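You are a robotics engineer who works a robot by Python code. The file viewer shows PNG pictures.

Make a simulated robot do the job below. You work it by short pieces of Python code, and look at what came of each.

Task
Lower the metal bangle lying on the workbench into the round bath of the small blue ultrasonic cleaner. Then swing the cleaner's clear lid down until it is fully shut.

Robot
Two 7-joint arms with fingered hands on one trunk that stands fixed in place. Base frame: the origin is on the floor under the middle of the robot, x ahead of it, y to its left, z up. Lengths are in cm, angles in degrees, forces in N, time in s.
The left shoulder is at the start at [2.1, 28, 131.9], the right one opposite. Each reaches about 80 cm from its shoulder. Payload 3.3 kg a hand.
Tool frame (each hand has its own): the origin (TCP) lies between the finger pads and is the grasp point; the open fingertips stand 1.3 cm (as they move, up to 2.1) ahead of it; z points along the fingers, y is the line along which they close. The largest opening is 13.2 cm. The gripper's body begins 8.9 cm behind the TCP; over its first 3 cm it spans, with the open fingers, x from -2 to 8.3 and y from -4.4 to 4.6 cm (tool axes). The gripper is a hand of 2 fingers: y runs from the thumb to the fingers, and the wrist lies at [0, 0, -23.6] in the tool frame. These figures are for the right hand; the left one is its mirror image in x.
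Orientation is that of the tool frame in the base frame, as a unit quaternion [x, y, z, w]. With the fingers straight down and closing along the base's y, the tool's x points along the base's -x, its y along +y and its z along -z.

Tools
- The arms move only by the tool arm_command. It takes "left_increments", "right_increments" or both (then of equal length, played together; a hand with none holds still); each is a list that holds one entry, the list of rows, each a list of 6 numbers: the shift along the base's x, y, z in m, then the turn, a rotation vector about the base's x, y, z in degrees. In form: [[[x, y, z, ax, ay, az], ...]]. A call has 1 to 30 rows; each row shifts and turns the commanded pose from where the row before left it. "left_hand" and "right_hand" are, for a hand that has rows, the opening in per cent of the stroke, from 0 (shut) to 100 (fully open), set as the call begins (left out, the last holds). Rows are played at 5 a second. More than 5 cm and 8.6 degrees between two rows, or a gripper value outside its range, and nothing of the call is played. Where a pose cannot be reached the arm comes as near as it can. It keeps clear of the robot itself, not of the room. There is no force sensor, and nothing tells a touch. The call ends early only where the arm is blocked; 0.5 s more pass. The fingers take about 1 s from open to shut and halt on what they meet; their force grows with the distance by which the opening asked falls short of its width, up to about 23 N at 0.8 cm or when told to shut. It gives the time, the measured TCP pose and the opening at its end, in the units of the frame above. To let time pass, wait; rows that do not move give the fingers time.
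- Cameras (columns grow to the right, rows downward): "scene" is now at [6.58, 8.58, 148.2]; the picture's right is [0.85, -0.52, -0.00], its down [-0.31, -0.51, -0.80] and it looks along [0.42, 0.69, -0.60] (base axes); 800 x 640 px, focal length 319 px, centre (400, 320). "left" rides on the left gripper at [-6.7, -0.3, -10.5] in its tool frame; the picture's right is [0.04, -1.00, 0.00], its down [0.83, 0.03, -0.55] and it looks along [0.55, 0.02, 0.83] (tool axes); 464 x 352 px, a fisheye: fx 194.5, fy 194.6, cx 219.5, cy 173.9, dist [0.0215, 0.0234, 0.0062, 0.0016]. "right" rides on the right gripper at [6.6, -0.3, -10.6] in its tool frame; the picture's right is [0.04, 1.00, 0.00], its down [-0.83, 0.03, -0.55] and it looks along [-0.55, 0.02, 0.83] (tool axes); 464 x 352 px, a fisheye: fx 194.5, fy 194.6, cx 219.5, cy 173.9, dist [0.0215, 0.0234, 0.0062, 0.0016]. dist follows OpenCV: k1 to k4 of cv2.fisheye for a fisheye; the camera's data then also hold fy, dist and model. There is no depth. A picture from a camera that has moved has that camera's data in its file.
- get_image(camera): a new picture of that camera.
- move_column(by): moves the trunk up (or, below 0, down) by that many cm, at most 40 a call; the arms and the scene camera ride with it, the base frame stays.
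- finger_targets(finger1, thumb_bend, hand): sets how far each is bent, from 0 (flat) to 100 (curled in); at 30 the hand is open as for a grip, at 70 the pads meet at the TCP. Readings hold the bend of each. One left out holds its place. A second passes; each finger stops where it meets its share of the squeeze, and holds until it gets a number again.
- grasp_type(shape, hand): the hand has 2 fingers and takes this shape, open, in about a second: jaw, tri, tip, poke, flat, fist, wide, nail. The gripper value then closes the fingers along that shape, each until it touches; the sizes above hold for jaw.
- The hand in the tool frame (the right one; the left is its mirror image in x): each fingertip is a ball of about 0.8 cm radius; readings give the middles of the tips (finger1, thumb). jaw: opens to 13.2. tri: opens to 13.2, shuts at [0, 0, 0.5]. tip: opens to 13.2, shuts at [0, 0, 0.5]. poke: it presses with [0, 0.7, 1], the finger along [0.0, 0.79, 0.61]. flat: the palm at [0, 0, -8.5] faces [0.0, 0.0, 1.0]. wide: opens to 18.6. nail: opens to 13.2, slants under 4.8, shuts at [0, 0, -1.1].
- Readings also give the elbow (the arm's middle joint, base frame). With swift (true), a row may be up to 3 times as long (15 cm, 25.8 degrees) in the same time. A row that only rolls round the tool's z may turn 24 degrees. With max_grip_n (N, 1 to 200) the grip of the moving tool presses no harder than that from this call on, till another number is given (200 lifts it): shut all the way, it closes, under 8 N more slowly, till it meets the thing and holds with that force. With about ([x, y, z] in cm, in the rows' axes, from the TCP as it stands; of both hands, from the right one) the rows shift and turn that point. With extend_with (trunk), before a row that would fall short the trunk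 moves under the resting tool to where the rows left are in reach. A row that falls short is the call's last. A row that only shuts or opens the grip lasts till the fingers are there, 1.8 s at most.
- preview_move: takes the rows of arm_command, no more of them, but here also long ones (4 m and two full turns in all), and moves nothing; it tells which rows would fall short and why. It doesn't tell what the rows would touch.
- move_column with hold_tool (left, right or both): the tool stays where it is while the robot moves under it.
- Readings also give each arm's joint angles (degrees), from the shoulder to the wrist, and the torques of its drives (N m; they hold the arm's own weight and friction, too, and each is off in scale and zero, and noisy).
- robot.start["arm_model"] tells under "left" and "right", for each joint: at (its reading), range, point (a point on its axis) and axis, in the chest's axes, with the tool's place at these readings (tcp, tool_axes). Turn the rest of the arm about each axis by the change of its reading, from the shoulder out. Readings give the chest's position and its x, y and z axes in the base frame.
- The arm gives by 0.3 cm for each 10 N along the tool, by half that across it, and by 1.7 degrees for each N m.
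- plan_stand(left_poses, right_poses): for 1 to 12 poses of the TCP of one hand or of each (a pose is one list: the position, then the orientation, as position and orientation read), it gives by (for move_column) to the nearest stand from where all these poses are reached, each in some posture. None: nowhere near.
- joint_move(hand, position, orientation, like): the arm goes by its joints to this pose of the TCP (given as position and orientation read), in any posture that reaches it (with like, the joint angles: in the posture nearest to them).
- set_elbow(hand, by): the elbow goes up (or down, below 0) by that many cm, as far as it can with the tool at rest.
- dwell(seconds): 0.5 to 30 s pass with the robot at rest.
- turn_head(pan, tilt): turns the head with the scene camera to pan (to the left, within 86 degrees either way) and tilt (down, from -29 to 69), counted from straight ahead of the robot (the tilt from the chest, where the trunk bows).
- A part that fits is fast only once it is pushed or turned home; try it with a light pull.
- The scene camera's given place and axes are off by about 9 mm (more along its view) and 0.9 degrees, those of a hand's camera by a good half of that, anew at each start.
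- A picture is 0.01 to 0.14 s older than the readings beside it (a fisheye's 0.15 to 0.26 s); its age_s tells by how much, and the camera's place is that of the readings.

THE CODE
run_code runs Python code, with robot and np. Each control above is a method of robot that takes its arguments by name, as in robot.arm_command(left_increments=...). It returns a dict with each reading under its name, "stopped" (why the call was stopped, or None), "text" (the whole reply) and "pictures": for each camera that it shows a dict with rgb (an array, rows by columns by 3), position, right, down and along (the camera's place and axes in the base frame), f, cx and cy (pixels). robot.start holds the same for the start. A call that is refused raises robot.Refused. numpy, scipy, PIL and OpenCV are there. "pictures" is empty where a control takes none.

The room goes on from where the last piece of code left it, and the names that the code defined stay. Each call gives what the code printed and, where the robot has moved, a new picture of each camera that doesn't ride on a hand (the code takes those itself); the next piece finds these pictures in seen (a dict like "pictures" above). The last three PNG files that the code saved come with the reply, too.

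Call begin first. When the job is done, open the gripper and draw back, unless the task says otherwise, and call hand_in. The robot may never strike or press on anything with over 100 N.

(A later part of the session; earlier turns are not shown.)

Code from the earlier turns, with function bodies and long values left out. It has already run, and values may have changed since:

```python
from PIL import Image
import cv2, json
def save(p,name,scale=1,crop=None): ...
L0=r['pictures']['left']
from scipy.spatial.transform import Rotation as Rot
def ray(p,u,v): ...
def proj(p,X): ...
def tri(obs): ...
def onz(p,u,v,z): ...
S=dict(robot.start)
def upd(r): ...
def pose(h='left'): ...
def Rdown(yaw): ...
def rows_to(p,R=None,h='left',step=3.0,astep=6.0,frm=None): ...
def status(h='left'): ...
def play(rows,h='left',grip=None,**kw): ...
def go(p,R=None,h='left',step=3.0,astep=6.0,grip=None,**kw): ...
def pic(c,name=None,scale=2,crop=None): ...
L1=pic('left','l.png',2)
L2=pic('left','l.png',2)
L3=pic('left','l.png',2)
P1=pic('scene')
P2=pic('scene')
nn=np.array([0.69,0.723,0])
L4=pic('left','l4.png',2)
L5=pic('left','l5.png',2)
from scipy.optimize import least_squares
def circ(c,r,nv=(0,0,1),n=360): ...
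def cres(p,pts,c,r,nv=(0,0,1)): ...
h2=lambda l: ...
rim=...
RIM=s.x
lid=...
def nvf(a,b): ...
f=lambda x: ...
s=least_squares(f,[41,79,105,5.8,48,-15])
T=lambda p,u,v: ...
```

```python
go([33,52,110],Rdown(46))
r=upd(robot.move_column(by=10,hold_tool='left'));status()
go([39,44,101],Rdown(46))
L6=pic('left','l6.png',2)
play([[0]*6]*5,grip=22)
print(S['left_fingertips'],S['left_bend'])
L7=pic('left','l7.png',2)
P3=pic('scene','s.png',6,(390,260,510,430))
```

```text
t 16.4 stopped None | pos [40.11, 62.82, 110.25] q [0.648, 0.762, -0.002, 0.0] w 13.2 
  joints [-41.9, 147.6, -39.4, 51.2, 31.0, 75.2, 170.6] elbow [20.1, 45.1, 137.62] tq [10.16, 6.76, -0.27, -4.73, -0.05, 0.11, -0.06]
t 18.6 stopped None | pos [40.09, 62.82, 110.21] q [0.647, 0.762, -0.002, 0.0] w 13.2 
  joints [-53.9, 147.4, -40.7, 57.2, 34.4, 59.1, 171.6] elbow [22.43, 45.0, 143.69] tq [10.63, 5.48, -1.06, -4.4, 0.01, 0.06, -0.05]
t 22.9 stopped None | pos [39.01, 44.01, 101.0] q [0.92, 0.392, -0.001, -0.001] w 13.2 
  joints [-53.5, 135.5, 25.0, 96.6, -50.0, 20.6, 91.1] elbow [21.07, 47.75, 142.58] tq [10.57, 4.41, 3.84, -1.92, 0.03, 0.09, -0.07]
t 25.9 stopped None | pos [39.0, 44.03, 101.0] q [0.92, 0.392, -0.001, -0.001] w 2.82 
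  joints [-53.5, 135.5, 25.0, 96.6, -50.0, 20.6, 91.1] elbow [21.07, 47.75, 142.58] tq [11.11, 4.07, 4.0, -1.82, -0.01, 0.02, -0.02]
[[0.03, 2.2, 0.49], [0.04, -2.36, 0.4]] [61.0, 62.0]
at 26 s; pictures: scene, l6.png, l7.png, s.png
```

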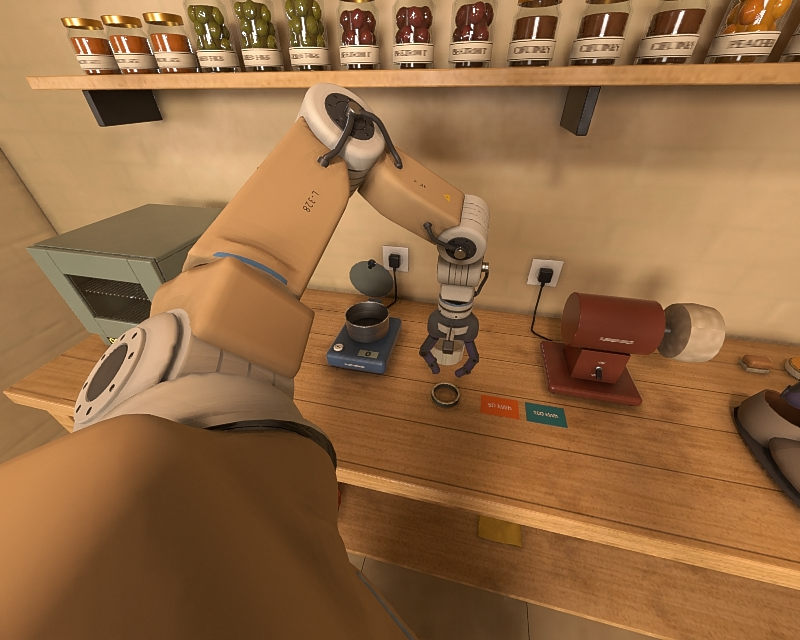

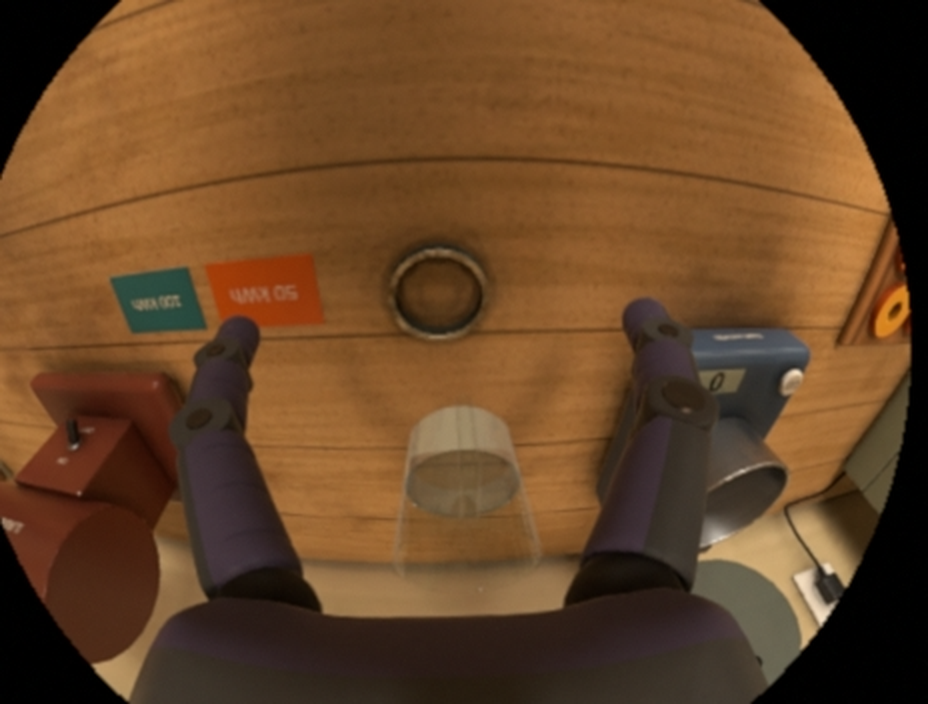

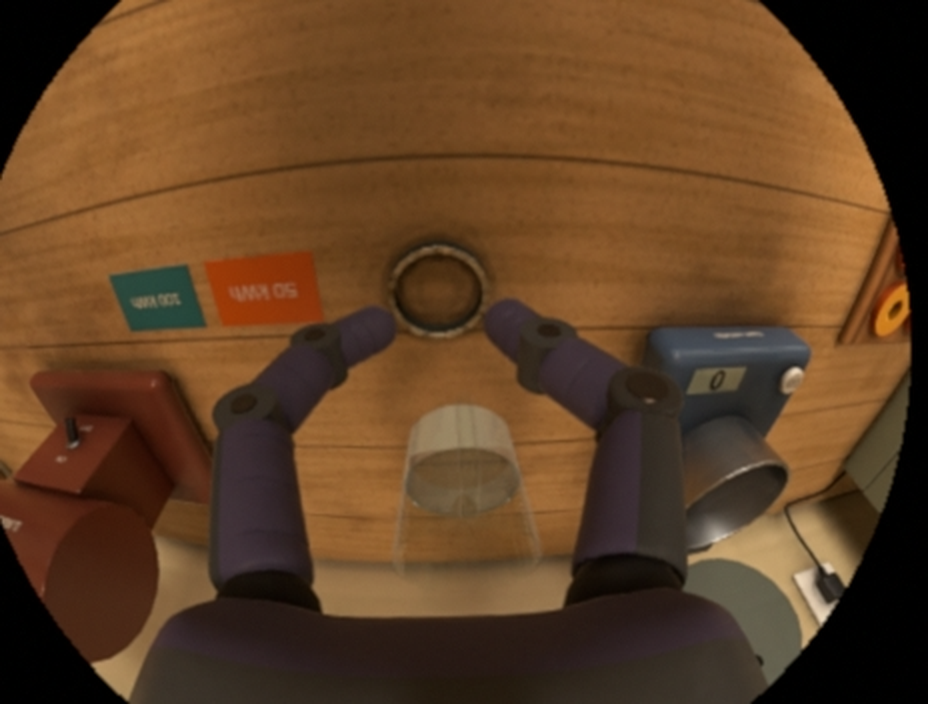

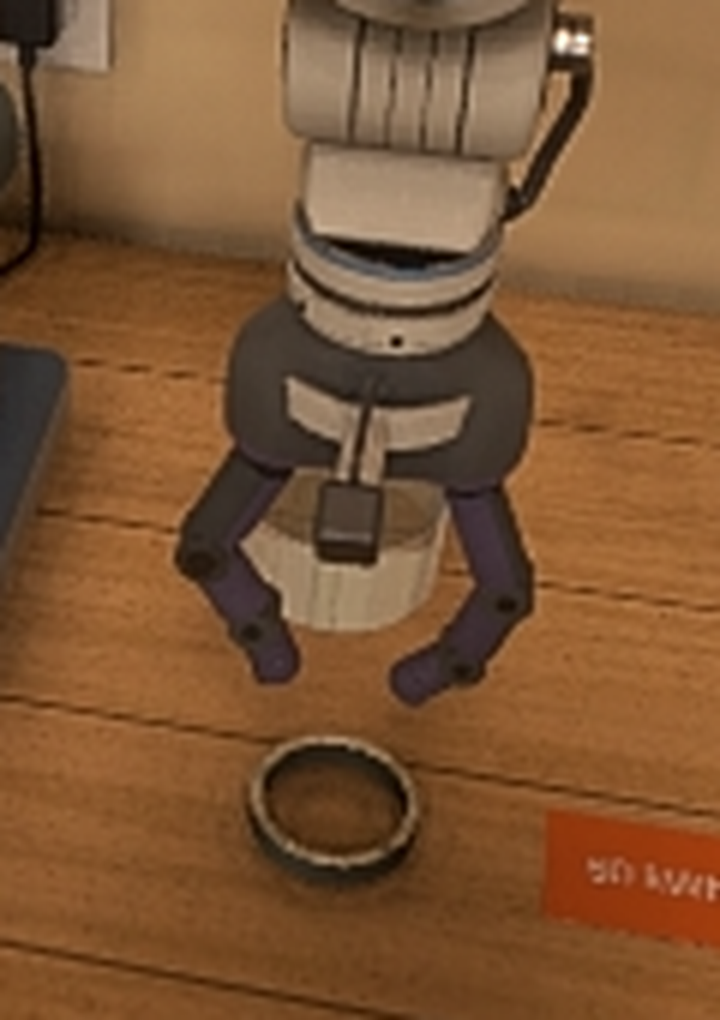

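```python
def go(p,R=None,h='left',step=3.0,astep=6.0,grip=None,tol=0.8,**kw):
    if R is None: R=pose(h)[1]
    r=play(rows_to(p,R,h,step,astep),h,grip,**kw)
    p1,R1=pose(h);e=np.linalg.norm(p1-np.array(p));ea=np.degrees((R1*R.inv()).magnitude())
    if e>tol or ea>3 or r['stopped']:
        print(r['text'][:400]);raise RuntimeError(f'short by {e:.2f} cm {ea:.1f} deg')
    return r
def intool(p,u,v,x=0):
    p0,R_=pose();o,d=ray(p,u,v);o=R_.inv().apply(o-p0);d=R_.inv().apply(d);return o+d*(x-o[0])/d[0]
play([[0]*6]*5,grip=5)
print(S['left_fingertips'],S['left_bend'])
L8=pic('left','l8.png',2)
p0,R_=pose()
print(proj(L8,p0+R_.apply(S['left_fingertips']))*2+1)
P4=pic('scene','s.png',8,(410,290,490,410))
flo={'L3':(L3,h2([(415,366),(523,364),(470,404)])),'L4':(L4,h2([(388,315),(521,312),(455,371),(405,350),(505,350)])),'L5':(L5,h2([(415,352),(532,348),(475,394)]))}
f=lambda x:np.concatenate([cres(p,pts,x[:3],x[3]) for p,pts in flo.values()])
s=least_squares(f,[35,73,93,5.3]);print('floor',s.x.round(2),s.fun.round(1))
f=lambda x:np.concatenate([cres(p,pts,[RIM[0],RIM[1],x[0]],x[1]) for p,pts in flo.values()])
s=least_squares(f,[93,5.3]);print('floor',s.x.round(2),s.fun.round(1))
save(L7,'l7.png',10,(180,110,260,180))
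```

```text
t 27.7 stopped None | pos [39.01, 44.03, 101.0] q [0.92, 0.392, -0.001, -0.001] w 0.74 
  joints [-53.5, 135.5, 25.0, 96.6, -50.0, 20.6, 91.1] elbow [21.07, 47.75, 142.58] tq [11.01, 4.12, 3.91, -1.7, -0.01, 0.01, -0.01]
[[-0.05, 1.21, 0.52], [-0.07, -1.17, 0.39]] [68.0, 68.0]
[[404.62084753 334.46757424]
 [477.07495529 333.46093596]]
floor [35.75 74.26 92.99  5.13] [-0.5  0.8  0.7 -0.1 -0.4 -0.9  0.2 -0.9  0.6  0.1  0.5]
floor [93.44  5.04] [ 0.4 -0.1  1.   1.2 -1.6 -0.9  1.  -1.7 -0.1  0.8  0.5]
at 28 s; pictures: scene, l8.png, s.png, l7.png
```

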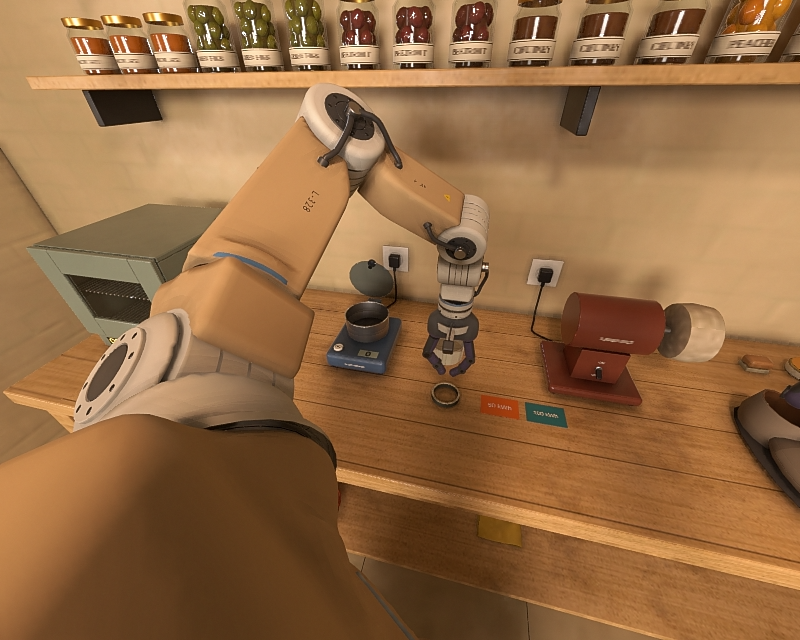

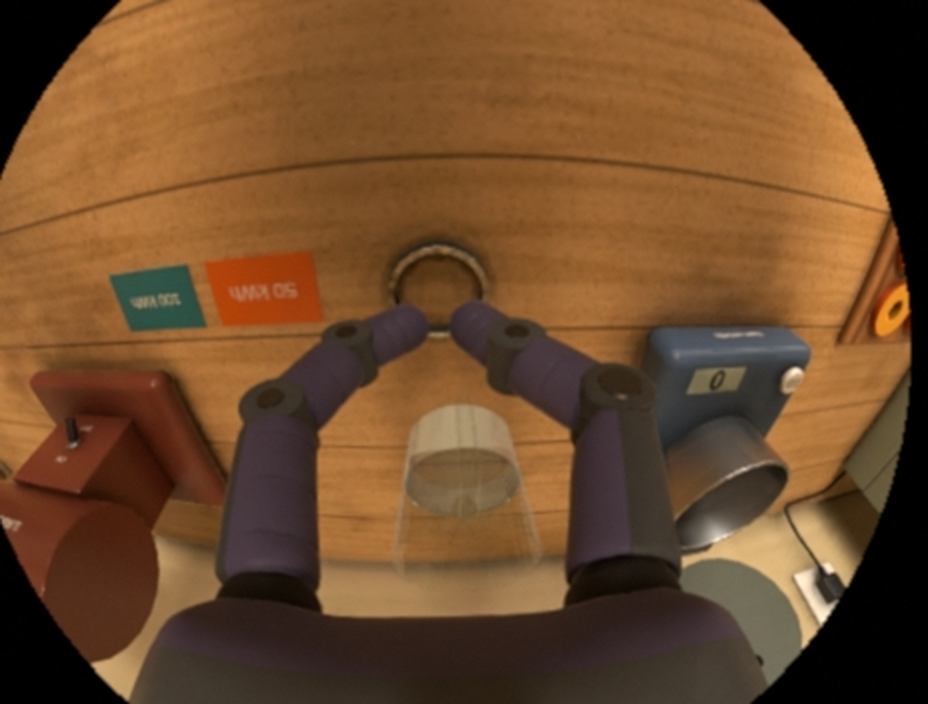

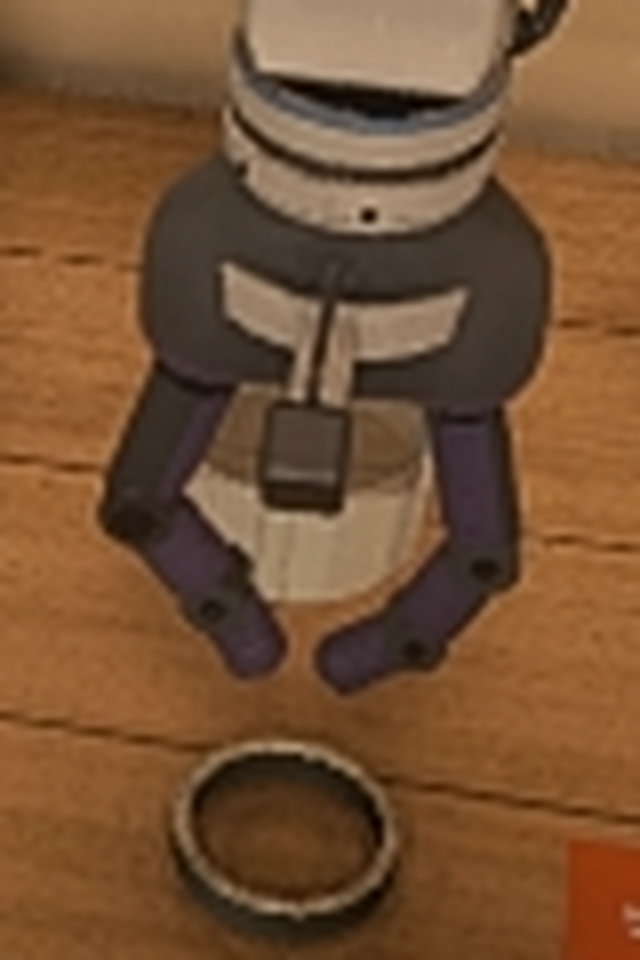

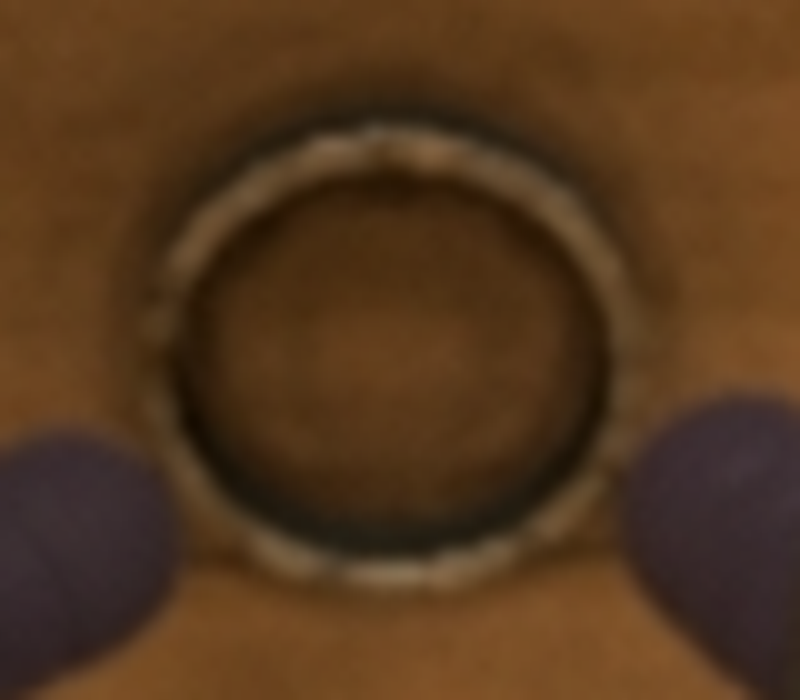

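```python
views=dict(L0=L0,L1=L1,L2=L2,L3=L3,L4=L4,L5=L5,L6=L6,L7=L7,L8=L8)
def corr(p,c):
    M=np.c_[p['right'],p['down'],p['along']]
    q=dict(p);q['position']=np.array(p['position'])+M@c[:3]
    M2=M@Rot.from_rotvec(np.radians(c[3:6])).as_matrix()
    q['right'],q['down'],q['along']=M2.T
    return q
# refine point features
for n_,(u,v) in dict(L0=(158,21),L1=(212,76),L2=(207,120),L3=(110,107),L4=(87,78),L7=(219,145)).items():
    pass
tiles=[]
for n_,(u,v) in dict(L1=(212,76),L2=(207,120),L3=(110,107),L4=(87,78),L7=(219,145),L0=(158,30)).items():
    im=np.asarray(views[n_]['rgb']).astype(np.uint8)[v-30:v+30,u-30:u+30]
    tiles.append(cv2.resize(im,(420,420),interpolation=cv2.INTER_CUBIC))
Image.fromarray(np.vstack([np.hstack(tiles[:3]),np.hstack(tiles[3:])])).save('t.png')
save(L8,'l8.png',5,(110,135,340,220))
for n_,(u,v,x) in dict(k1=(267,399,-1),k2=(620,381,-1.1),d1=(346,331,-.9),d2=(516,330,-1),o1=(240,410,-.8),o2=(655,392,-.8)).items():
    print(n_,intool(L8,u/2-.5,(v+7)/2-.5,x).round(2))
```

```text
k1 [-1.    4.09 -4.03]
k2 [-1.1 -4.2 -3.9]
d1 [-0.9   2.75 -0.95]
d2 [-1.   -2.11 -1.38]
o1 [-0.8   4.84 -4.21]
o2 [-0.8  -5.18 -4.04]
at 28 s; pictures: t.png, l8.png
```

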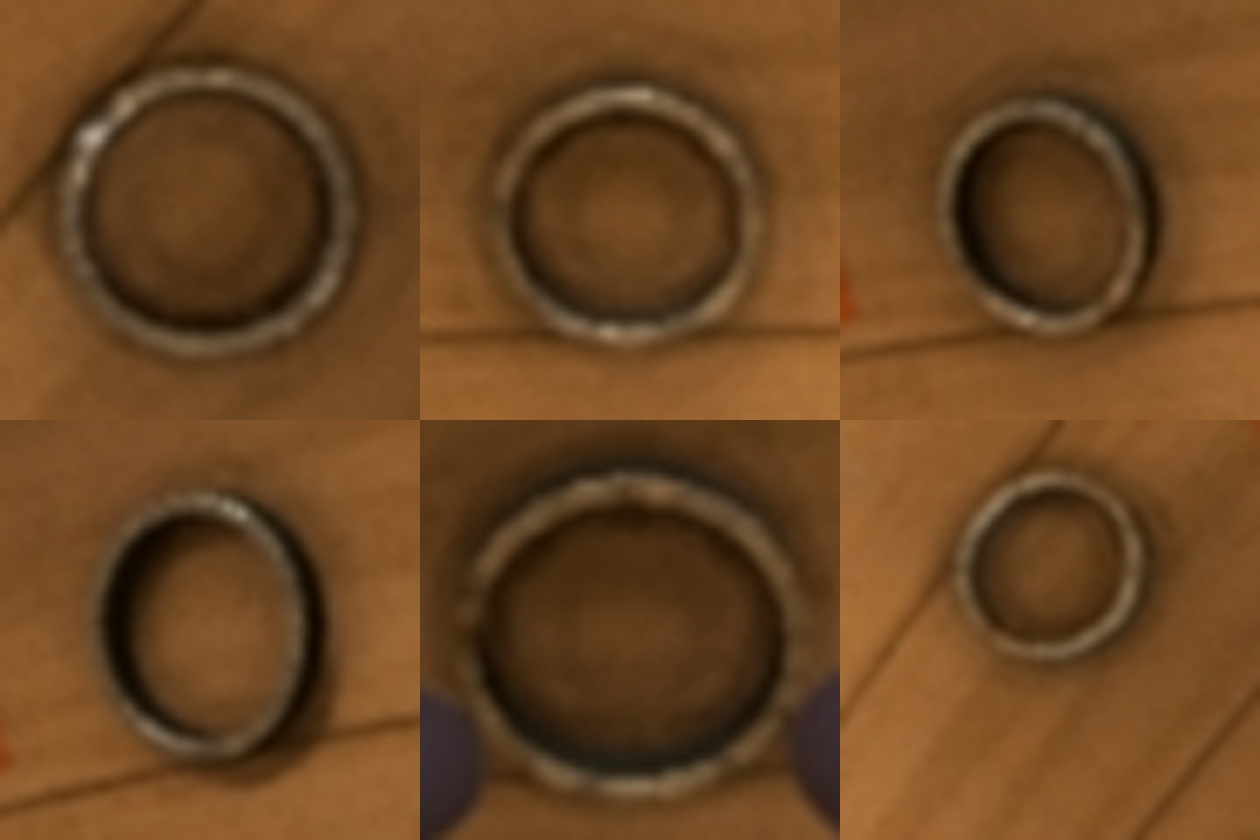

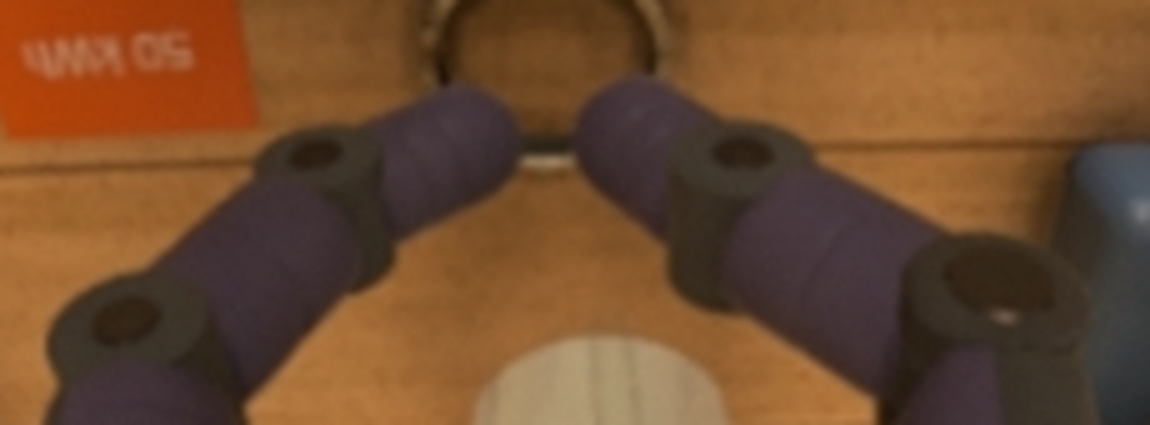

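```python
def tp(n,u0,v0,X,Y): return (n,u0-30+(X+.5)/7-.5,v0-30+(Y+.5)/7-.5)
t2=lambda n,u,v:(n,(u+.5)/2-.5,(v+.5)/2-.5)
feat={
'bangle':[tp('L1',212,76,207.5,212.5),tp('L2',207,120,206.5,214),tp('L3',110,107,204,215),tp('L4',87,78,203,206.5),tp('L7',219,145,212.5,216),tp('L0',158,30,209,146.5)],
'cRL':[t2('L1',524,102),t2('L2',319,210),t2('L7',313,251),t2('L3',152,198),t2('L4',103,142)],
'cWL':[t2('L1',477,57),t2('L2',325,266),t2('L7',323,321),t2('L3',163,245),t2('L4',115,197)],
'cRR':[t2('L1',594,35),t2('L2',234,219),t2('L7',206,262),t2('L3',98,211),t2('L4',49,160)],
'knob':[t2('L3',479,566),t2('L4',463,566),t2('L5',398,555)],
'button':[t2('L3',531,269),t2('L4',524,193),t2('L5',596,330),t2('L2',716,324),t2('L7',793,379),t2('L0',159,205)],
'disp':[t2('L3',432,265),t2('L4',405,191),t2('L5',551,254),t2('L7',717,380),t2('L0',185,154),t2('L1',226,312)],
}
p0,R_=pose()
tipsW=p0+R_.apply(np.array([[-0.0,1.21,0.52],[-0.0,-1.17,0.39]]))
tipsO=np.array([[110+(464+.5)/5-.5,135+(143+.5)/5-.5],[110+(635+.5)/5-.5,135+(134+.5)/5-.5]])
names=list(feat)
def res(x):
    c=x[:6];out=[]
    V={k:corr(v,c) for k,v in views.items()}
    for i,n in enumerate(names):
        X=x[6+3*i:9+3*i]
        for vn,u,v in feat[n]: out+=list(proj(V[vn],X)[0]-[u,v])
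    out+=list(((proj(V['L8'],tipsW)-tipsO)*0.5).ravel())
    out+=list(c[:3]/0.4)+list(c[3:]/0.6)
    return np.array(out)
x0=np.r_[np.zeros(6),np.concatenate([tri([(views[a],u,v) for a,u,v in feat[n]])[0] for n in names])]
s=least_squares(res,x0,loss='soft_l1');CL=s.x[:6];print(CL.round(2),np.sqrt(np.mean(s.fun**2)))
for i,n in enumerate(names):print(n,x0[6+3*i:9+3*i],s.x[6+3*i:9+3*i].round(2))
print(s.fun.round(1))
V={k:corr(v,CL) for k,v in views.items()}
B=s.x[6:9]
for X,Y in [(48,216),(377,216),(212,64),(212,368)]:
    _,u,v=tp('L7',219,145,X,Y);print(np.linalg.norm(onz(V['L7'],u,v,B[2])-B).round(2))
fx=lambda pts:np.array(pts)+.25
f=lambda x:np.concatenate([cres(V[k],fx(pts),x[:3],x[3]) for k,(p,pts) in rim.items()])
s=least_squares(f,[35,73,98,5.5]);print('rim',s.x.round(2),s.fun.round(1));RIM=s.x
f=lambda x:np.concatenate([cres(V[k],fx(pts),x[:3],x[3]) for k,(p,pts) in flo.items()])
s=least_squares(f,[35,73,93,5.5]);print('floor',s.x.round(2),s.fun.round(1))
f=lambda x:np.concatenate([cres(V[k],fx(pts),x[:3],x[3],nvf(x[4],x[5])) for k,(p,pts) in lid.items()])
s=least_squares(f,[41,79,105,5.8,48,-15]);print('lid',s.x.round(2),s.fun.round(1));LID=s.x
```

```text
[ 0.    0.26 -0.98 -0.23 -0.2   0.62] 0.7129387642183845
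bangle [41.97 47.04 88.58] [41.98 46.78 89.13]
cRL [45.91 39.03 87.57] [45.78 38.72 88.19]
cWL [49.58 42.73 87.87] [49.48 42.38 88.58]
cRR [51.79 33.21 87.73] [51.7  32.71 88.26]
knob [ 40.54  79.02 109.61] [ 40.78  78.99 110.5 ]
button [25.35 70.96 93.05] [25.45 70.91 94.03]
disp [31.02 65.07 92.73] [31.1  65.06 93.44]
[ 0.  -0.8 -0.  -0.   0.4  0.6 -0.5 -0.4  0.6  0.2  1.7  0.8 -1.6 -0.1
 -0.5 -0.8 -0.   0.1 -0.2  0.3 -0.1 -0.5 -1.3 -0.6 -0.9 -0.9  0.5  0.1
  0.   0.4 -0.5 -1.6 -0.3 -0.1 -0.3 -1.8  0.4 -0.  -0.1  0.4 -0.4  0.3
  0.3  0.1 -0.2  0.   0.  -0.1  0.2 -0.1  0.  -0.9 -0.1  0.4 -1.1  1.2
 -0.2  0.5  1.2  0.8  0.2  0.8 -0.4 -0.3  0.1  0.6  0.3  0.2  1.2  1.2
  0.5 -1.3  0.6  0.2  0.3  0.8  0.   0.6 -2.5 -0.4 -0.3  1. ]
3.19
3.03
3.05
3.34
rim [35.87 74.04 98.84  5.93] [-1.   0.2  0.4  0.  -0.6  0.8  0.   0.3 -0.8 -0.4  0.  -0.1 -0.4 -0.2
 -0.1  0.8 -0.5  1.1  0.2  0.4]
floor [35.78 74.25 93.82  5.17] [-0.7  0.9  0.5 -0.  -0.4 -0.7  0.4 -0.8  0.5  0.2  0.3]
lid [ 39.78  78.02 106.2    6.25  44.73  10.11] [ 0.1 -0.4 -0.  -0.4 -0.2  0.5 -0.3  0.2  0.5 -0.1  0.  -0.2 -0.  -0.1
  0.2  0.1]
at 28 s; pictures: none, as the robot has not moved
```

```python
yv=Rdown(46).apply([0,1,0]);xv=Rdown(46).apply([1,0,0])
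G=np.array([B[0],B[1],0])-3.1*yv
go([G[0],G[1],94],Rdown(46),grip=24,step=2)
print(S['left_fingertips'])
L9=pic('left','l.png',4,(110,80,350,240))
P5=pic('scene','s.png',8,(400,330,490,420))
q=proj(corr(L9,CL),circ(B,3.1));print(q.min(0),q.max(0))
```

```text
t 29.2 stopped None | pos [39.73, 48.91, 93.91] q [0.922, 0.388, 0.002, 0.0] w 3.19 
  joints [-65.7, 135.9, 18.6, 84.1, -36.8, 21.3, 85.3] elbow [23.12, 47.51, 138.14] tq [11.83, 2.75, 2.98, -1.84, -0.09, -0.07, 0.02]
[[0.03, 2.44, 0.52], [0.0, -2.33, 0.41]]
[153.130529   108.39523711] [219.58294271 169.76225227]
at 29 s; pictures: scene, l.png, s.png
```

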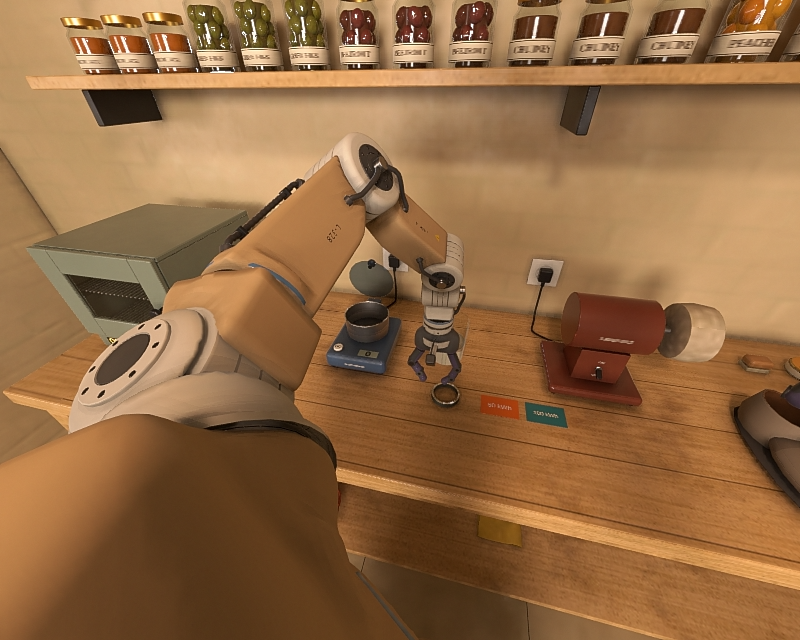

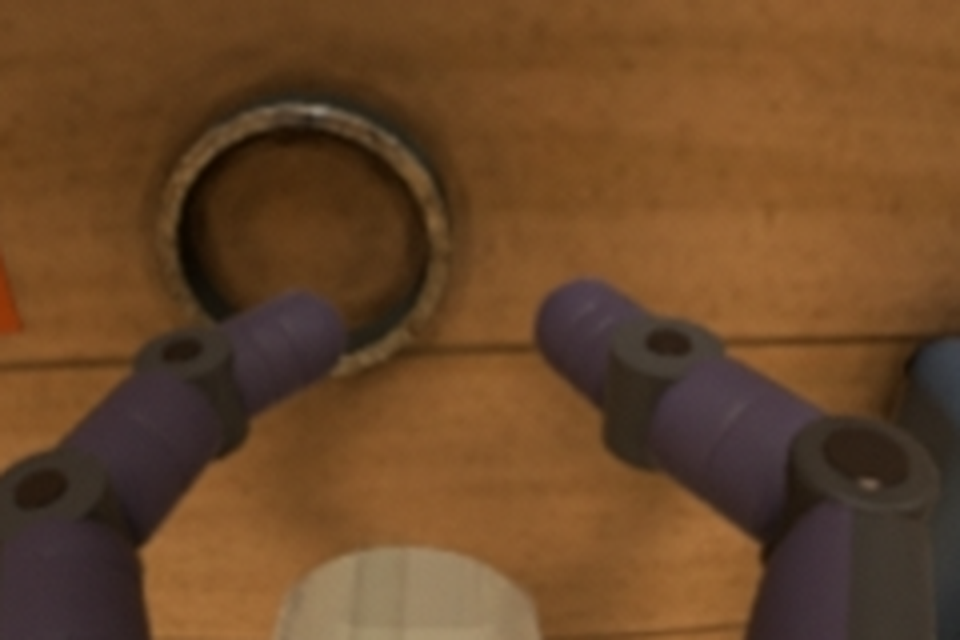

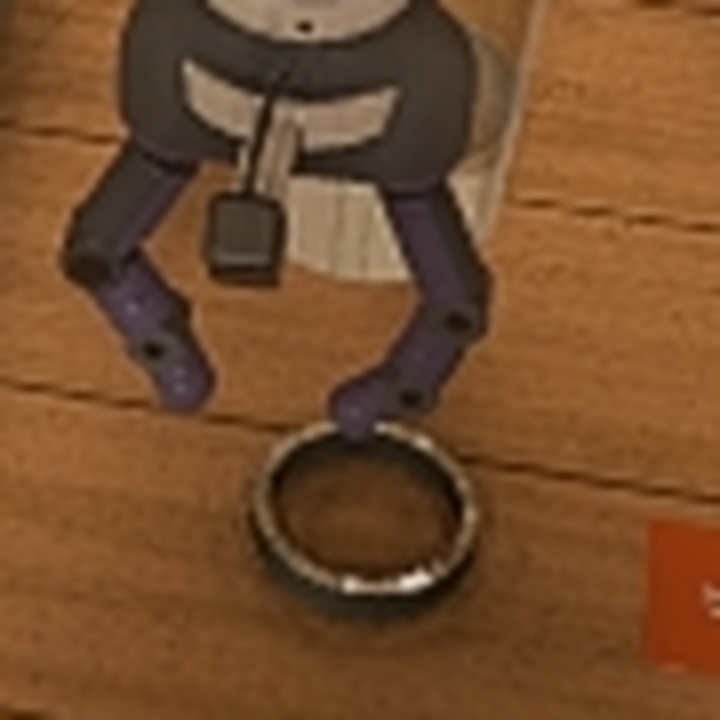

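```python
r=upd(robot.set_elbow(hand='left',by=-4));status()
go([G[0],G[1],90.6],Rdown(46),step=1)
z0=S['left_position'][2]
def q(rows,h='left',**kw):
    r=upd(robot.arm_command(**{h+'_increments':[rows]},**kw));return r
for i in range(1,7):
    r=q([[0,0,-0.0015,0,0,0]])
    print(round(z0-.15*i,2),S['left_position'],S['left_fingertips'],S['left_joint torques'],r['stopped'])
    if S['left_position'][2]-(z0-.15*i)>0.12:break
L10=pic('left','l.png',4,(110,80,350,240))
P5=pic('scene','s.png',8,(400,330,490,420))
```

```text
t 29.6 stopped None | pos [39.6, 48.89, 93.89] q [0.922, 0.388, 0.003, 0.0] w 3.19 
  joints [-65.7, 135.8, 18.6, 84.1, -36.8, 21.2, 85.2] elbow [22.92, 47.99, 138.09] tq [11.57, 2.98, 2.96, -1.59, -0.06, -0.05, 0.02]
t 30.8 stopped None | pos [39.66, 48.86, 92.55] q [0.92, 0.391, 0.003, 0.001] w 3.19 
  joints [-66.0, 145.7, 0.7, 84.6, -15.0, 24.2, 98.0] elbow [25.01, 44.53, 138.96] tq [11.57, 2.53, 1.42, -2.65, -0.06, 0.1, 0.02]
time_s: 30.8
left_position: [39.66, 48.86, 92.55]
left_orientation: [0.92, 0.391, 0.003, 0.001]
left_gripper_width: 3.19
left_shape: jaw
left_bend: [61.0, 60.0]
left_fingertips: [[0.03, 2.44, 0.52], [0.0, -2.33, 0.41]]
left_joint angles: [-66.0, 145.7, 0.7, 84.6, -15.0, 24.2, 98.0]
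left_joint torques: [11.57, 2.53, 1.42, -2.65, -0.06, 0.1, 0.02]
left_elbow: [25.01, 44.53, 138.96]
left hand out of 
Traceback (most recent call last):
  File "code17", line 3, in <module>
    go([G[0],G[1],90.6],Rdown(46),step=1)
    ~~^^^^^^^^^^^^^^^^^^^^^^^^^^^^^^^^^^^
  File "code13", line 7, in go
    print(r['text'][:400]);raise RuntimeError(f'short by {e:.2f} cm {ea:.1f} deg')
                           ^^^^^^^^^^^^^^^^^^^^^^^^^^^^^^^^^^^^^^^^^^^^^^^^^^^^^^^
RuntimeError: short by 1.95 cm 0.4 deg
at 31 s; pictures: scene
```

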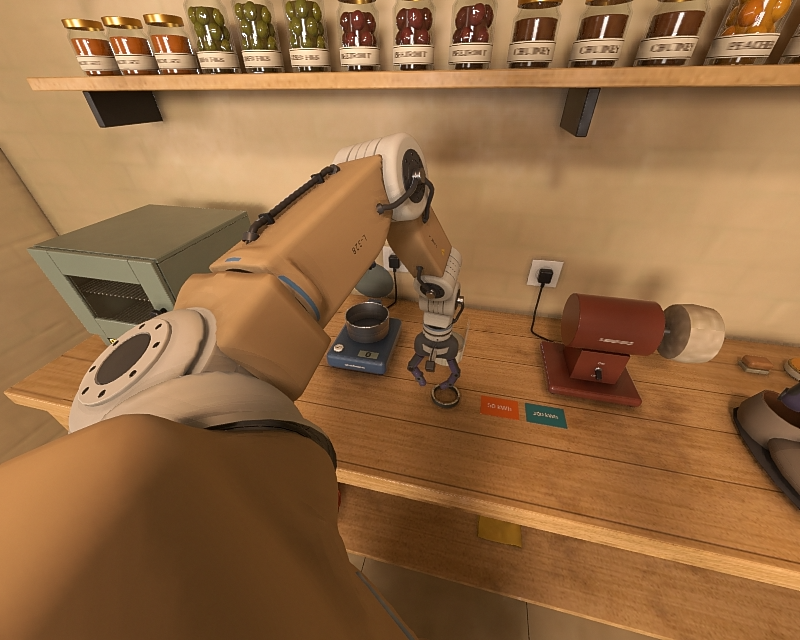

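```python
print(r['text'][-300:])
AM=robot.start['arm_model']
def fk(qd,h='left',cp=None,ca=None):
    m=AM[h];cp=np.array(S['chest position'] if cp is None else cp);ca=np.array(S['chest axes'] if ca is None else ca).T
    Rm=np.eye(3);t=np.zeros(3);pts=[]
    for i in range(7):
        a=np.array(m['axis'][i]);p=np.array(m['point'][i]);pts.append(Rm@p+t)
        Ri=Rot.from_rotvec(a/np.linalg.norm(a)*np.radians(qd[i]-m['at'][i])).as_matrix()
        t=t+Rm@(p-Ri@p);Rm=Rm@Ri
    return cp+ca@(Rm@np.array(m['tcp'])+t),Rot.from_matrix(ca@Rm@np.array(m['tool_axes']).T),np.array([cp+ca@x for x in pts])
p,R_,pts=fk(S['left_joint angles']);print(p,R_.as_quat(),pts[3],S['chest position'])
rg=np.array(AM['left']['range'])
def ik(p,R,q0,dz=0,h='left',wc=0.02):
    rg=np.array(AM[h]['range']);mid=rg.mean(1);hw=(rg[:,1]-rg[:,0])/2
    cp=np.array([0.5,0.3,131.8+dz])
    def f(q):
        a,b,_=fk(q,h,cp,np.eye(3));return np.r_[a-p,np.degrees((b*R.inv()).as_rotvec())*.3,wc*5*((q-mid)/hw)**4]
    s=least_squares(f,np.clip(q0,rg[:,0]+.1,rg[:,1]-.1),bounds=(rg[:,0],rg[:,1]),max_nfev=100)
    return s.x,np.linalg.norm(s.fun[:6]),np.min(np.minimum(s.x-rg[:,0],rg[:,1]-s.x)),fk(s.x,h,cp,np.eye(3))[2]
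rng=np.random.default_rng(0)
for dz in (0,-10):
  for nm,p,R in [('grasp',[39.7,48.9,89.3],Rdown(46)),('bath',[36.8,75,96],Rdown(-44)),('over',[36,74,105],Rdown(-44))]:
    seen_=[]
    for k in range(10):
        qq,e,m,pts=ik(np.array(p),R,rng.uniform(rg[:,0],rg[:,1]),dz)
        if e<0.1 and not any(np.abs(qq-o).max()<25 for o in seen_):
            seen_.append(qq);print(dz,nm,qq.round(0),round(m),pts[3].round(0))
```

```text
9, 118.7]
right_joint torques: [7.03, 7.42, 0.23, -6.11, -0.05, 0.05, 0.02]
right_elbow: [13.57, -17.29, 156.48]
trunk travel left (down, up): [-60.0, 16.1]
chest position: [0.62, 0.33, 131.68]
chest axes: [[1.0, 0.0, -0.0084], [0.0, 1.0, -0.0024], [0.0084, 0.0024, 1.0]]
head pan, tilt: [58.5, 36.4]
[39.35225239 48.76526694 92.87255184] [9.20069968e-01 3.91738963e-01 3.41651470e-03 4.07915321e-04] [ 25.40612928  44.47534114 139.15124794] [0.51, 0.3, 132.03]
0 grasp [  82.   53. -109.   68.  -64.    5.   62.] 20 [ 21.  50. 128.]
0 grasp [  25.   13.   25.   79.    2. -107.  -74.] 8 [ 16.  36. 108.]
-10 grasp [ 106.   56. -124.   79.  -71.   13.   69.] 13 [ 20.  51. 125.]
-10 grasp [106.   4. 123.  83.  58.  20. 138.] 24 [ 30.  33. 129.]
-10 grasp [-58. 135.  20.  86. -45.  25.  83.] 8 [ 22.  48. 131.]
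at 31 s; pictures: none, as the robot has not moved
```

```python
def Rt(yaw,tilt,tdir):
    # fingers down with tool x at yaw; hand body leaned by tilt toward horizontal direction tdir
    d=np.array([np.cos(np.radians(tdir)),np.sin(np.radians(tdir)),0])
    ax=np.cross([0,0,1.],d)
    return Rot.from_rotvec(ax*np.radians(tilt))*Rdown(yaw)
seeds=[[82,53,-109,68,-64,5,62],[25,13,25,79,2,-107,-74],[106,4,123,83,58,20,138],[-58,135,20,86,-45,25,83],[100,50,-120,50,-50,50,0],[70,40,-60,50,70,-70,0],[70,30,-20,40,20,-90,0]]
import time;t0=time.time()
for dz in (0,-8,-15):
  for nm,p,R in [('grasp',[39.7,48.9,89.3],Rdown(46)),('bath',[36.8,75,96],Rt(-44,14,226)),('over',[36,74,105],Rt(-44,14,226)),('lid',[40.7,79,110],Rt(46,20,226))]:
    seen_=[]
    for sd in seeds:
        qq,e,m,pts=ik(np.array(p),R,np.array(sd,float),dz,wc=0.05)
        if e<0.3 and not any(np.abs(qq-o).max()<25 for o in seen_):
            seen_.append(qq);print(dz,nm,qq.round(0),round(m),pts[3].round(0))
print(time.time()-t0)
```

```text
0 grasp [  82.   53. -109.   68.  -64.    5.   62.] 20 [ 21.  50. 128.]
0 grasp [  25.   13.   25.   79.    2. -107.  -74.] 8 [ 16.  36. 108.]
0 grasp [ 89.   6. 125.  70.  57.  10. 146.] 22 [ 31.  34. 130.]
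0 bath [  84.   56. -135.   20.  -47.   38.  -57.] 12 [ 20.  51. 128.]
0 bath [  48.   55.   23.   22.  -46.  -69. -144.] 20 [ 16.  53. 123.]
0 bath [ 88.  52. 147.  26.  44.  36.  34.] 0 [ 19.  52. 129.]
0 bath [ 57.  41.  39.  25.  44. -71. 128.] 23 [ 21.  49. 123.]
0 over [ 104.   62. -124.   27.  -72.   19.  -75.] 12 [ 18.  53. 134.]
0 over [  55.   56.   34.   32.  -69.  -89. -128.] 15 [ 16.  53. 125.]
0 over [108.  44. 118.  42.  59.  28.  41.] 25 [ 21.  50. 137.]
0 over [-51. 124.  -8.  56. -29.  39. -31.] 15 [ 16.  52. 140.]
0 over [ 61.  44.  19.  35.  66. -93. 114.] 18 [ 21.  49. 124.]
0 lid [ 69.  53.  19.  26.  -8. -84. -92.] 24 [ 19.  52. 129.]
0 lid [-66. 128. -16.  30.  -1.  54.  81.] 0 [ 19.  52. 137.]
-8 grasp [ 101.   56. -121.   78.  -70.   11.   68.] 14 [ 20.  51. 126.]
-8 grasp [103.   4. 124.  81.  58.  18. 139.] 23 [ 31.  33. 129.]
-8 grasp [-62. 136.  19.  85. -41.  24.  84.] 4 [ 22.  48. 132.]
-8 bath [ 100.   56. -140.   21.  -62.   37.  -67.] 7 [ 20.  51. 125.]
-8 bath [  58.   58.   23.   25.  -60.  -81. -134.] 23 [ 16.  53. 119.]
-8 bath [105.  49. 129.  32.  55.  37.  40.] 18 [ 20.  52. 127.]
-8 bath [-58. 126. -11.  50. -17.  43. -23.] 8 [ 18.  52. 131.]
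-8 bath [ 66.  44.  24.  27.  58. -83. 118.] 25 [ 22.  49. 118.]
-8 over [ 117.   54. -147.   20.  -77.   35.  -77.] 0 [ 20.  51. 130.]
-8 over [  80.   61.   16.   19.  -74.  -94. -123.] 10 [ 16.  54. 124.]
-8 over [123.  43. 118.  44.  56.  43.  36.] 28 [ 19.  50. 134.]
-8 over [-41. 128. -10.  52. -41.  46. -40.] 19 [ 16.  51. 135.]
-8 over [ 83.  47.   1.  20.  74. -95. 106.] 10 [ 22.  50. 124.]
-8 lid [ 92.  54.   1.  15.  -0. -86. -98.] 13 [ 19.  52. 127.]
-8 lid [-63. 129. -19.  17.   1.  69.  83.] 3 [ 19.  51. 130.]
-15 grasp [ 117.   55. -131.   81.  -74.   18.   70.] 10 [ 20.  51. 124.]
-15 grasp [114.   4. 123.  86.  57.  27. 136.] 24 [ 29.  32. 128.]
-15 grasp [-51. 134.  22.  87. -54.  28.  80.] 13 [ 20.  48. 128.]
-15 bath [  74.   60.   18.   21.  -63.  -90. -133.] 19 [ 16.  54. 116.]
-15 bath [119.  47. 126.  36.  53.  47.  36.] 21 [ 19.  51. 124.]
-15 bath [-48. 129. -14.  49. -28.  49. -30.] 18 [ 17.  51. 127.]
-15 bath [ 78.  47.   8.  23.  63. -92. 116.] 21 [ 22.  50. 116.]
-15 over [  98.   60.    7.   14.  -66. -102. -130.] 12 [ 16.  53. 122.]
-15 over [135.  44. 123.  39.  51.  59.  33.] 24 [ 17.  50. 130.]
-15 over [-39. 135. -17.  45. -41.  59. -41.] 12 [ 17.  49. 131.]
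-15 over [  97.   48.  -15.   14.   66. -102.  114.] 12 [ 22.  49. 122.]
9.143778324127197
at 31 s; pictures: none, as the robot has not moved
```

```python
go([G[0],G[1],97],Rdown(46),step=1.5)
r=upd(robot.move_column(by=-13,hold_tool='left'));status()
print(robot.preview_move(left_increments=[rows_to([G[0],G[1],88.8],Rdown(46),step=1)])['text'])
go([G[0],G[1],90.7],Rdown(46),step=1)
L10=pic('left','l.png',4,(110,80,350,240))
```

```text
t 31.9 stopped None | pos [39.67, 48.91, 97.07] q [0.921, 0.391, 0.002, 0.002] w 3.23 
  joints [-57.5, 141.7, 5.7, 87.8, -27.1, 26.3, 92.0] elbow [22.91, 45.98, 141.69] tq [10.98, 4.14, 2.34, -2.59, -0.06, 0.1, 0.04]
t 34.5 stopped None | pos [39.64, 48.92, 97.08] q [0.921, 0.391, 0.002, 0.001] w 3.23 
  joints [-34.5, 145.6, 0.7, 92.4, -37.0, 39.6, 88.7] elbow [18.95, 44.26, 136.74] tq [10.05, 5.84, 2.7, -3.45, 0.07, -0.05, 0.0]
every row is in reach
left fingertips at the last pose, as now bent (base frame): [[41.5, 47.3, 88.1], [38.0, 50.6, 88.3]]
t 36.3 stopped None | pos [39.91, 48.93, 90.52] q [0.921, 0.391, -0.003, 0.0] w 3.23 
  joints [-45.5, 138.7, 10.5, 90.2, -42.0, 30.7, 85.8] elbow [20.68, 46.82, 131.52] tq [11.35, 4.73, 2.95, -2.27, 0.03, -0.05, -0.01]
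at 36 s; pictures: scene, l.png
```

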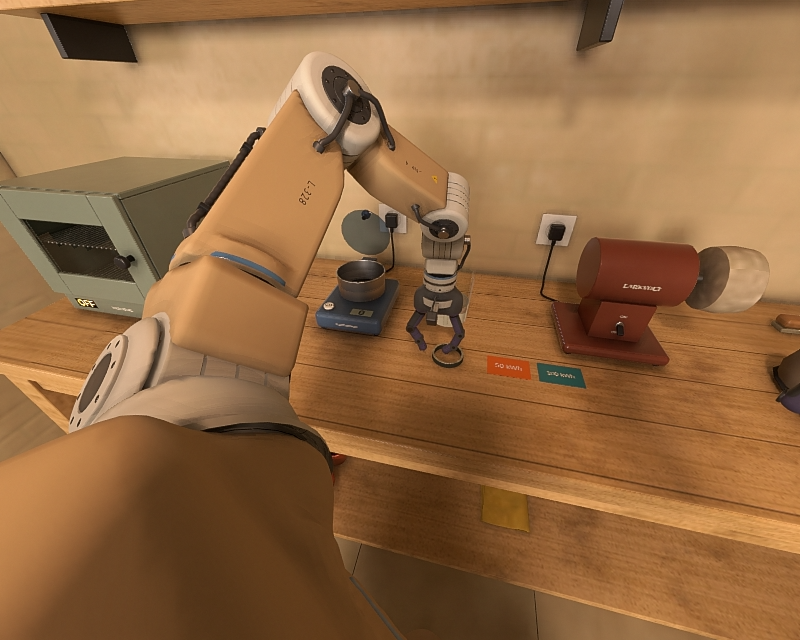

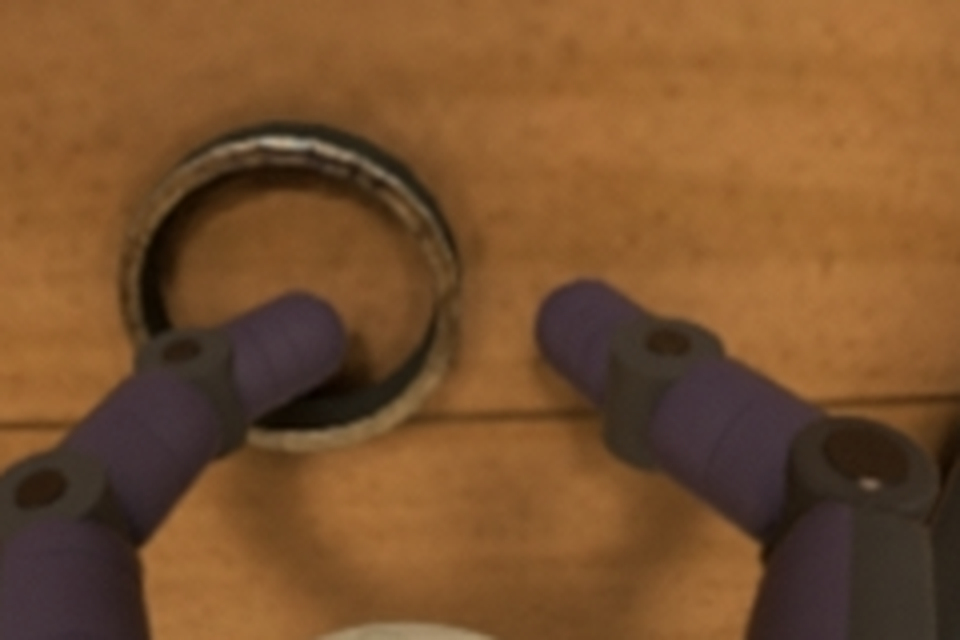

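```python
def q(rows,h='left',**kw):
    r=upd(robot.arm_command(**{h+'_increments':[rows]},**kw));return r
z0=S['left_position'][2]
for i in range(1,11):
    r=q([[0,0,-0.0015,0,0,0]])
    print(round(z0-.15*i,2),S['left_position'],S['left_fingertips'],S['left_joint torques'],r['stopped'])
    ft=np.array(S['left_fingertips'])
    if S['left_position'][2]-(z0-.15*i)>0.2 or r['stopped'] or ft[0,2]<0.4:break
L11=pic('left','l.png',4,(110,80,350,240))
P5=pic('scene','s.png',8,(395,290,485,380))
```

```text
90.37 [39.93, 48.9, 90.46] [[0.03, 2.44, 0.52], [0.0, -2.33, 0.41]] [11.14, 4.63, 2.86, -2.42, -0.1, -0.05, 0.02] None
90.22 [39.92, 48.95, 90.26] [[0.03, 2.44, 0.52], [0.0, -2.33, 0.41]] [11.34, 4.97, 2.95, -2.43, 0.01, -0.04, 0.03] None
90.07 [39.96, 48.88, 90.3] [[0.03, 2.44, 0.52], [0.0, -2.33, 0.41]] [10.87, 4.69, 3.1, -2.29, 0.0, -0.04, 0.02] None
at 38 s; pictures: scene, l.png, s.png
```

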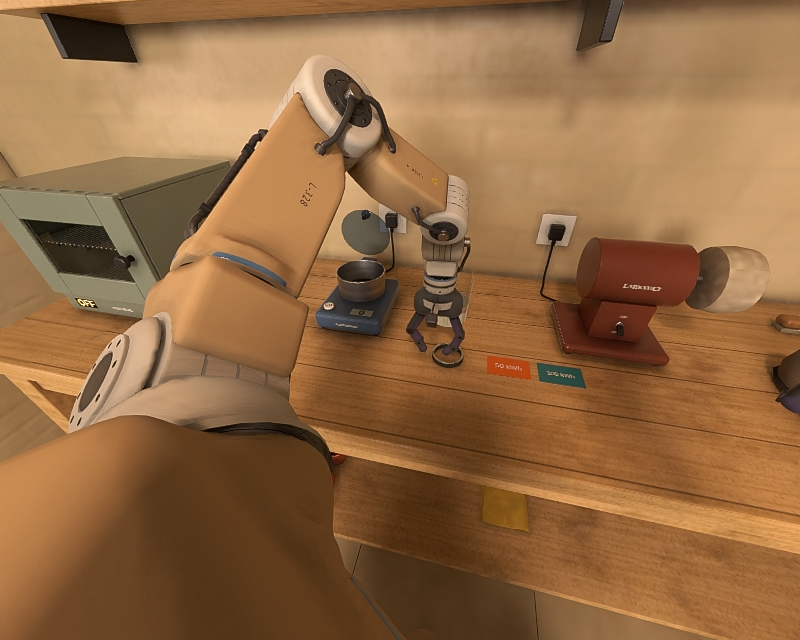

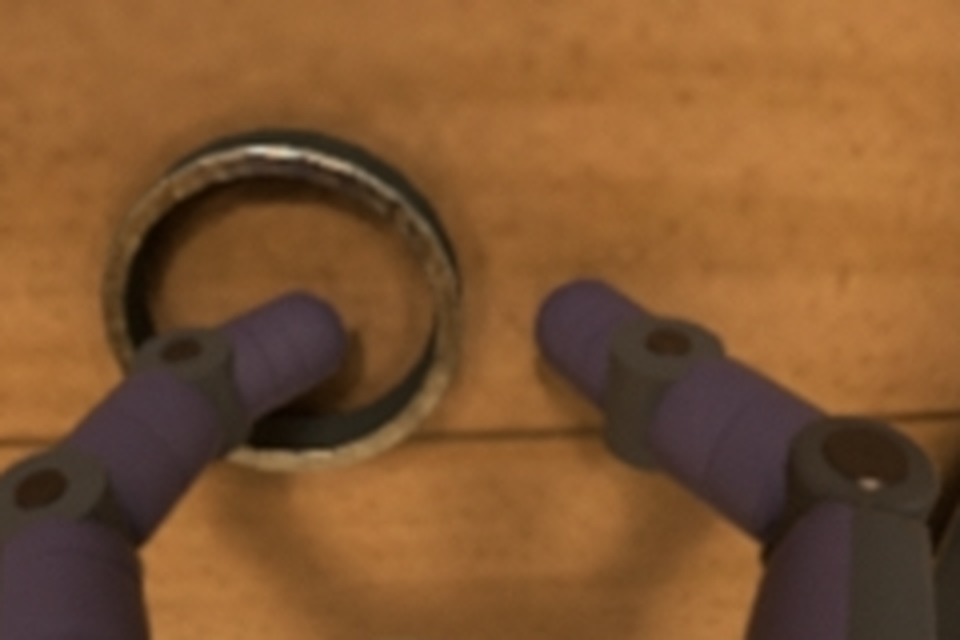

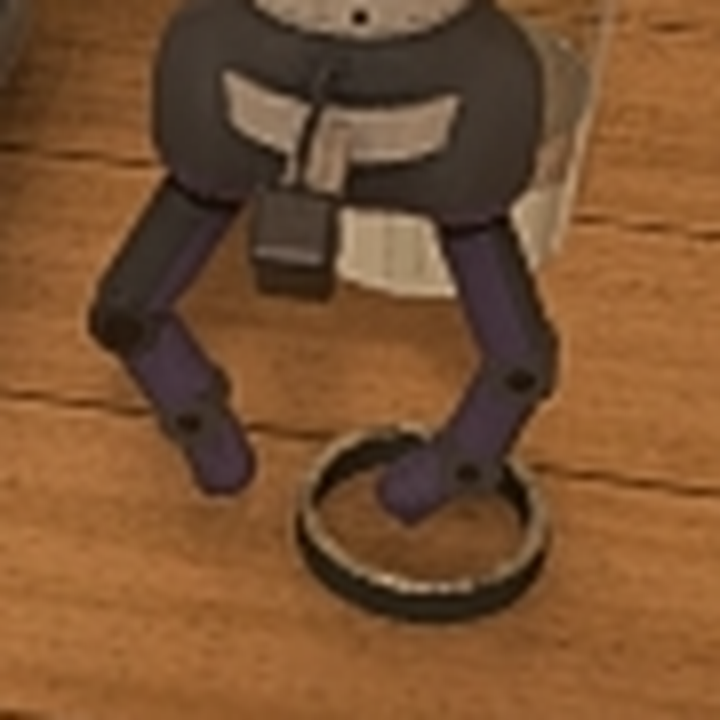

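```python
def pic(c,name=None,scale=2,crop=None,wait=True):
    if wait: upd(robot.dwell(seconds=0.5))
    r=robot.get_image(camera=c);p=r['pictures'][c]
    if name: save(p,name,scale,crop)
    return p
zc=z0-.45
for i in range(1,9):
    r=q([[0,0,-0.002,0,0,0],[0]*6]);zc-=.2
    print(round(zc,2),S['left_position'],S['left_fingertips'],S['left_joint torques'],r['stopped'])
    ft=np.array(S['left_fingertips'])
    if S['left_position'][2]-zc>0.4 or r['stopped'] or abs(ft[0,2]-.52)>0.06 or abs(ft[0,1]-2.44)>0.06 or S['left_joint torques'][0]<9.8:break
L11=pic('left','l.png',4,(110,80,350,240))
P5=pic('scene','s.png',8,(395,290,485,380))
```

```text
89.87 [39.85, 49.03, 89.93] [[0.03, 2.44, 0.52], [0.0, -2.33, 0.41]] [10.86, 4.64, 3.19, -2.6, 0.03, -0.02, -0.01] None
89.67 [39.8, 48.89, 89.7] [[0.03, 2.44, 0.52], [0.0, -2.33, 0.41]] [11.32, 4.7, 3.06, -2.74, 0.0, 0.06, -0.02] None
89.47 [39.76, 48.93, 89.59] [[0.03, 2.44, 0.52], [0.0, -2.33, 0.41]] [11.04, 4.72, 3.05, -2.23, 0.05, -0.07, -0.04] None
89.27 [39.83, 48.96, 89.47] [[0.05, 2.19, 0.48], [0.0, -2.33, 0.41]] [10.65, 4.46, 2.63, -2.4, -0.04, -0.05, -0.03] None
at 42 s; pictures: scene, l.png, s.png
```

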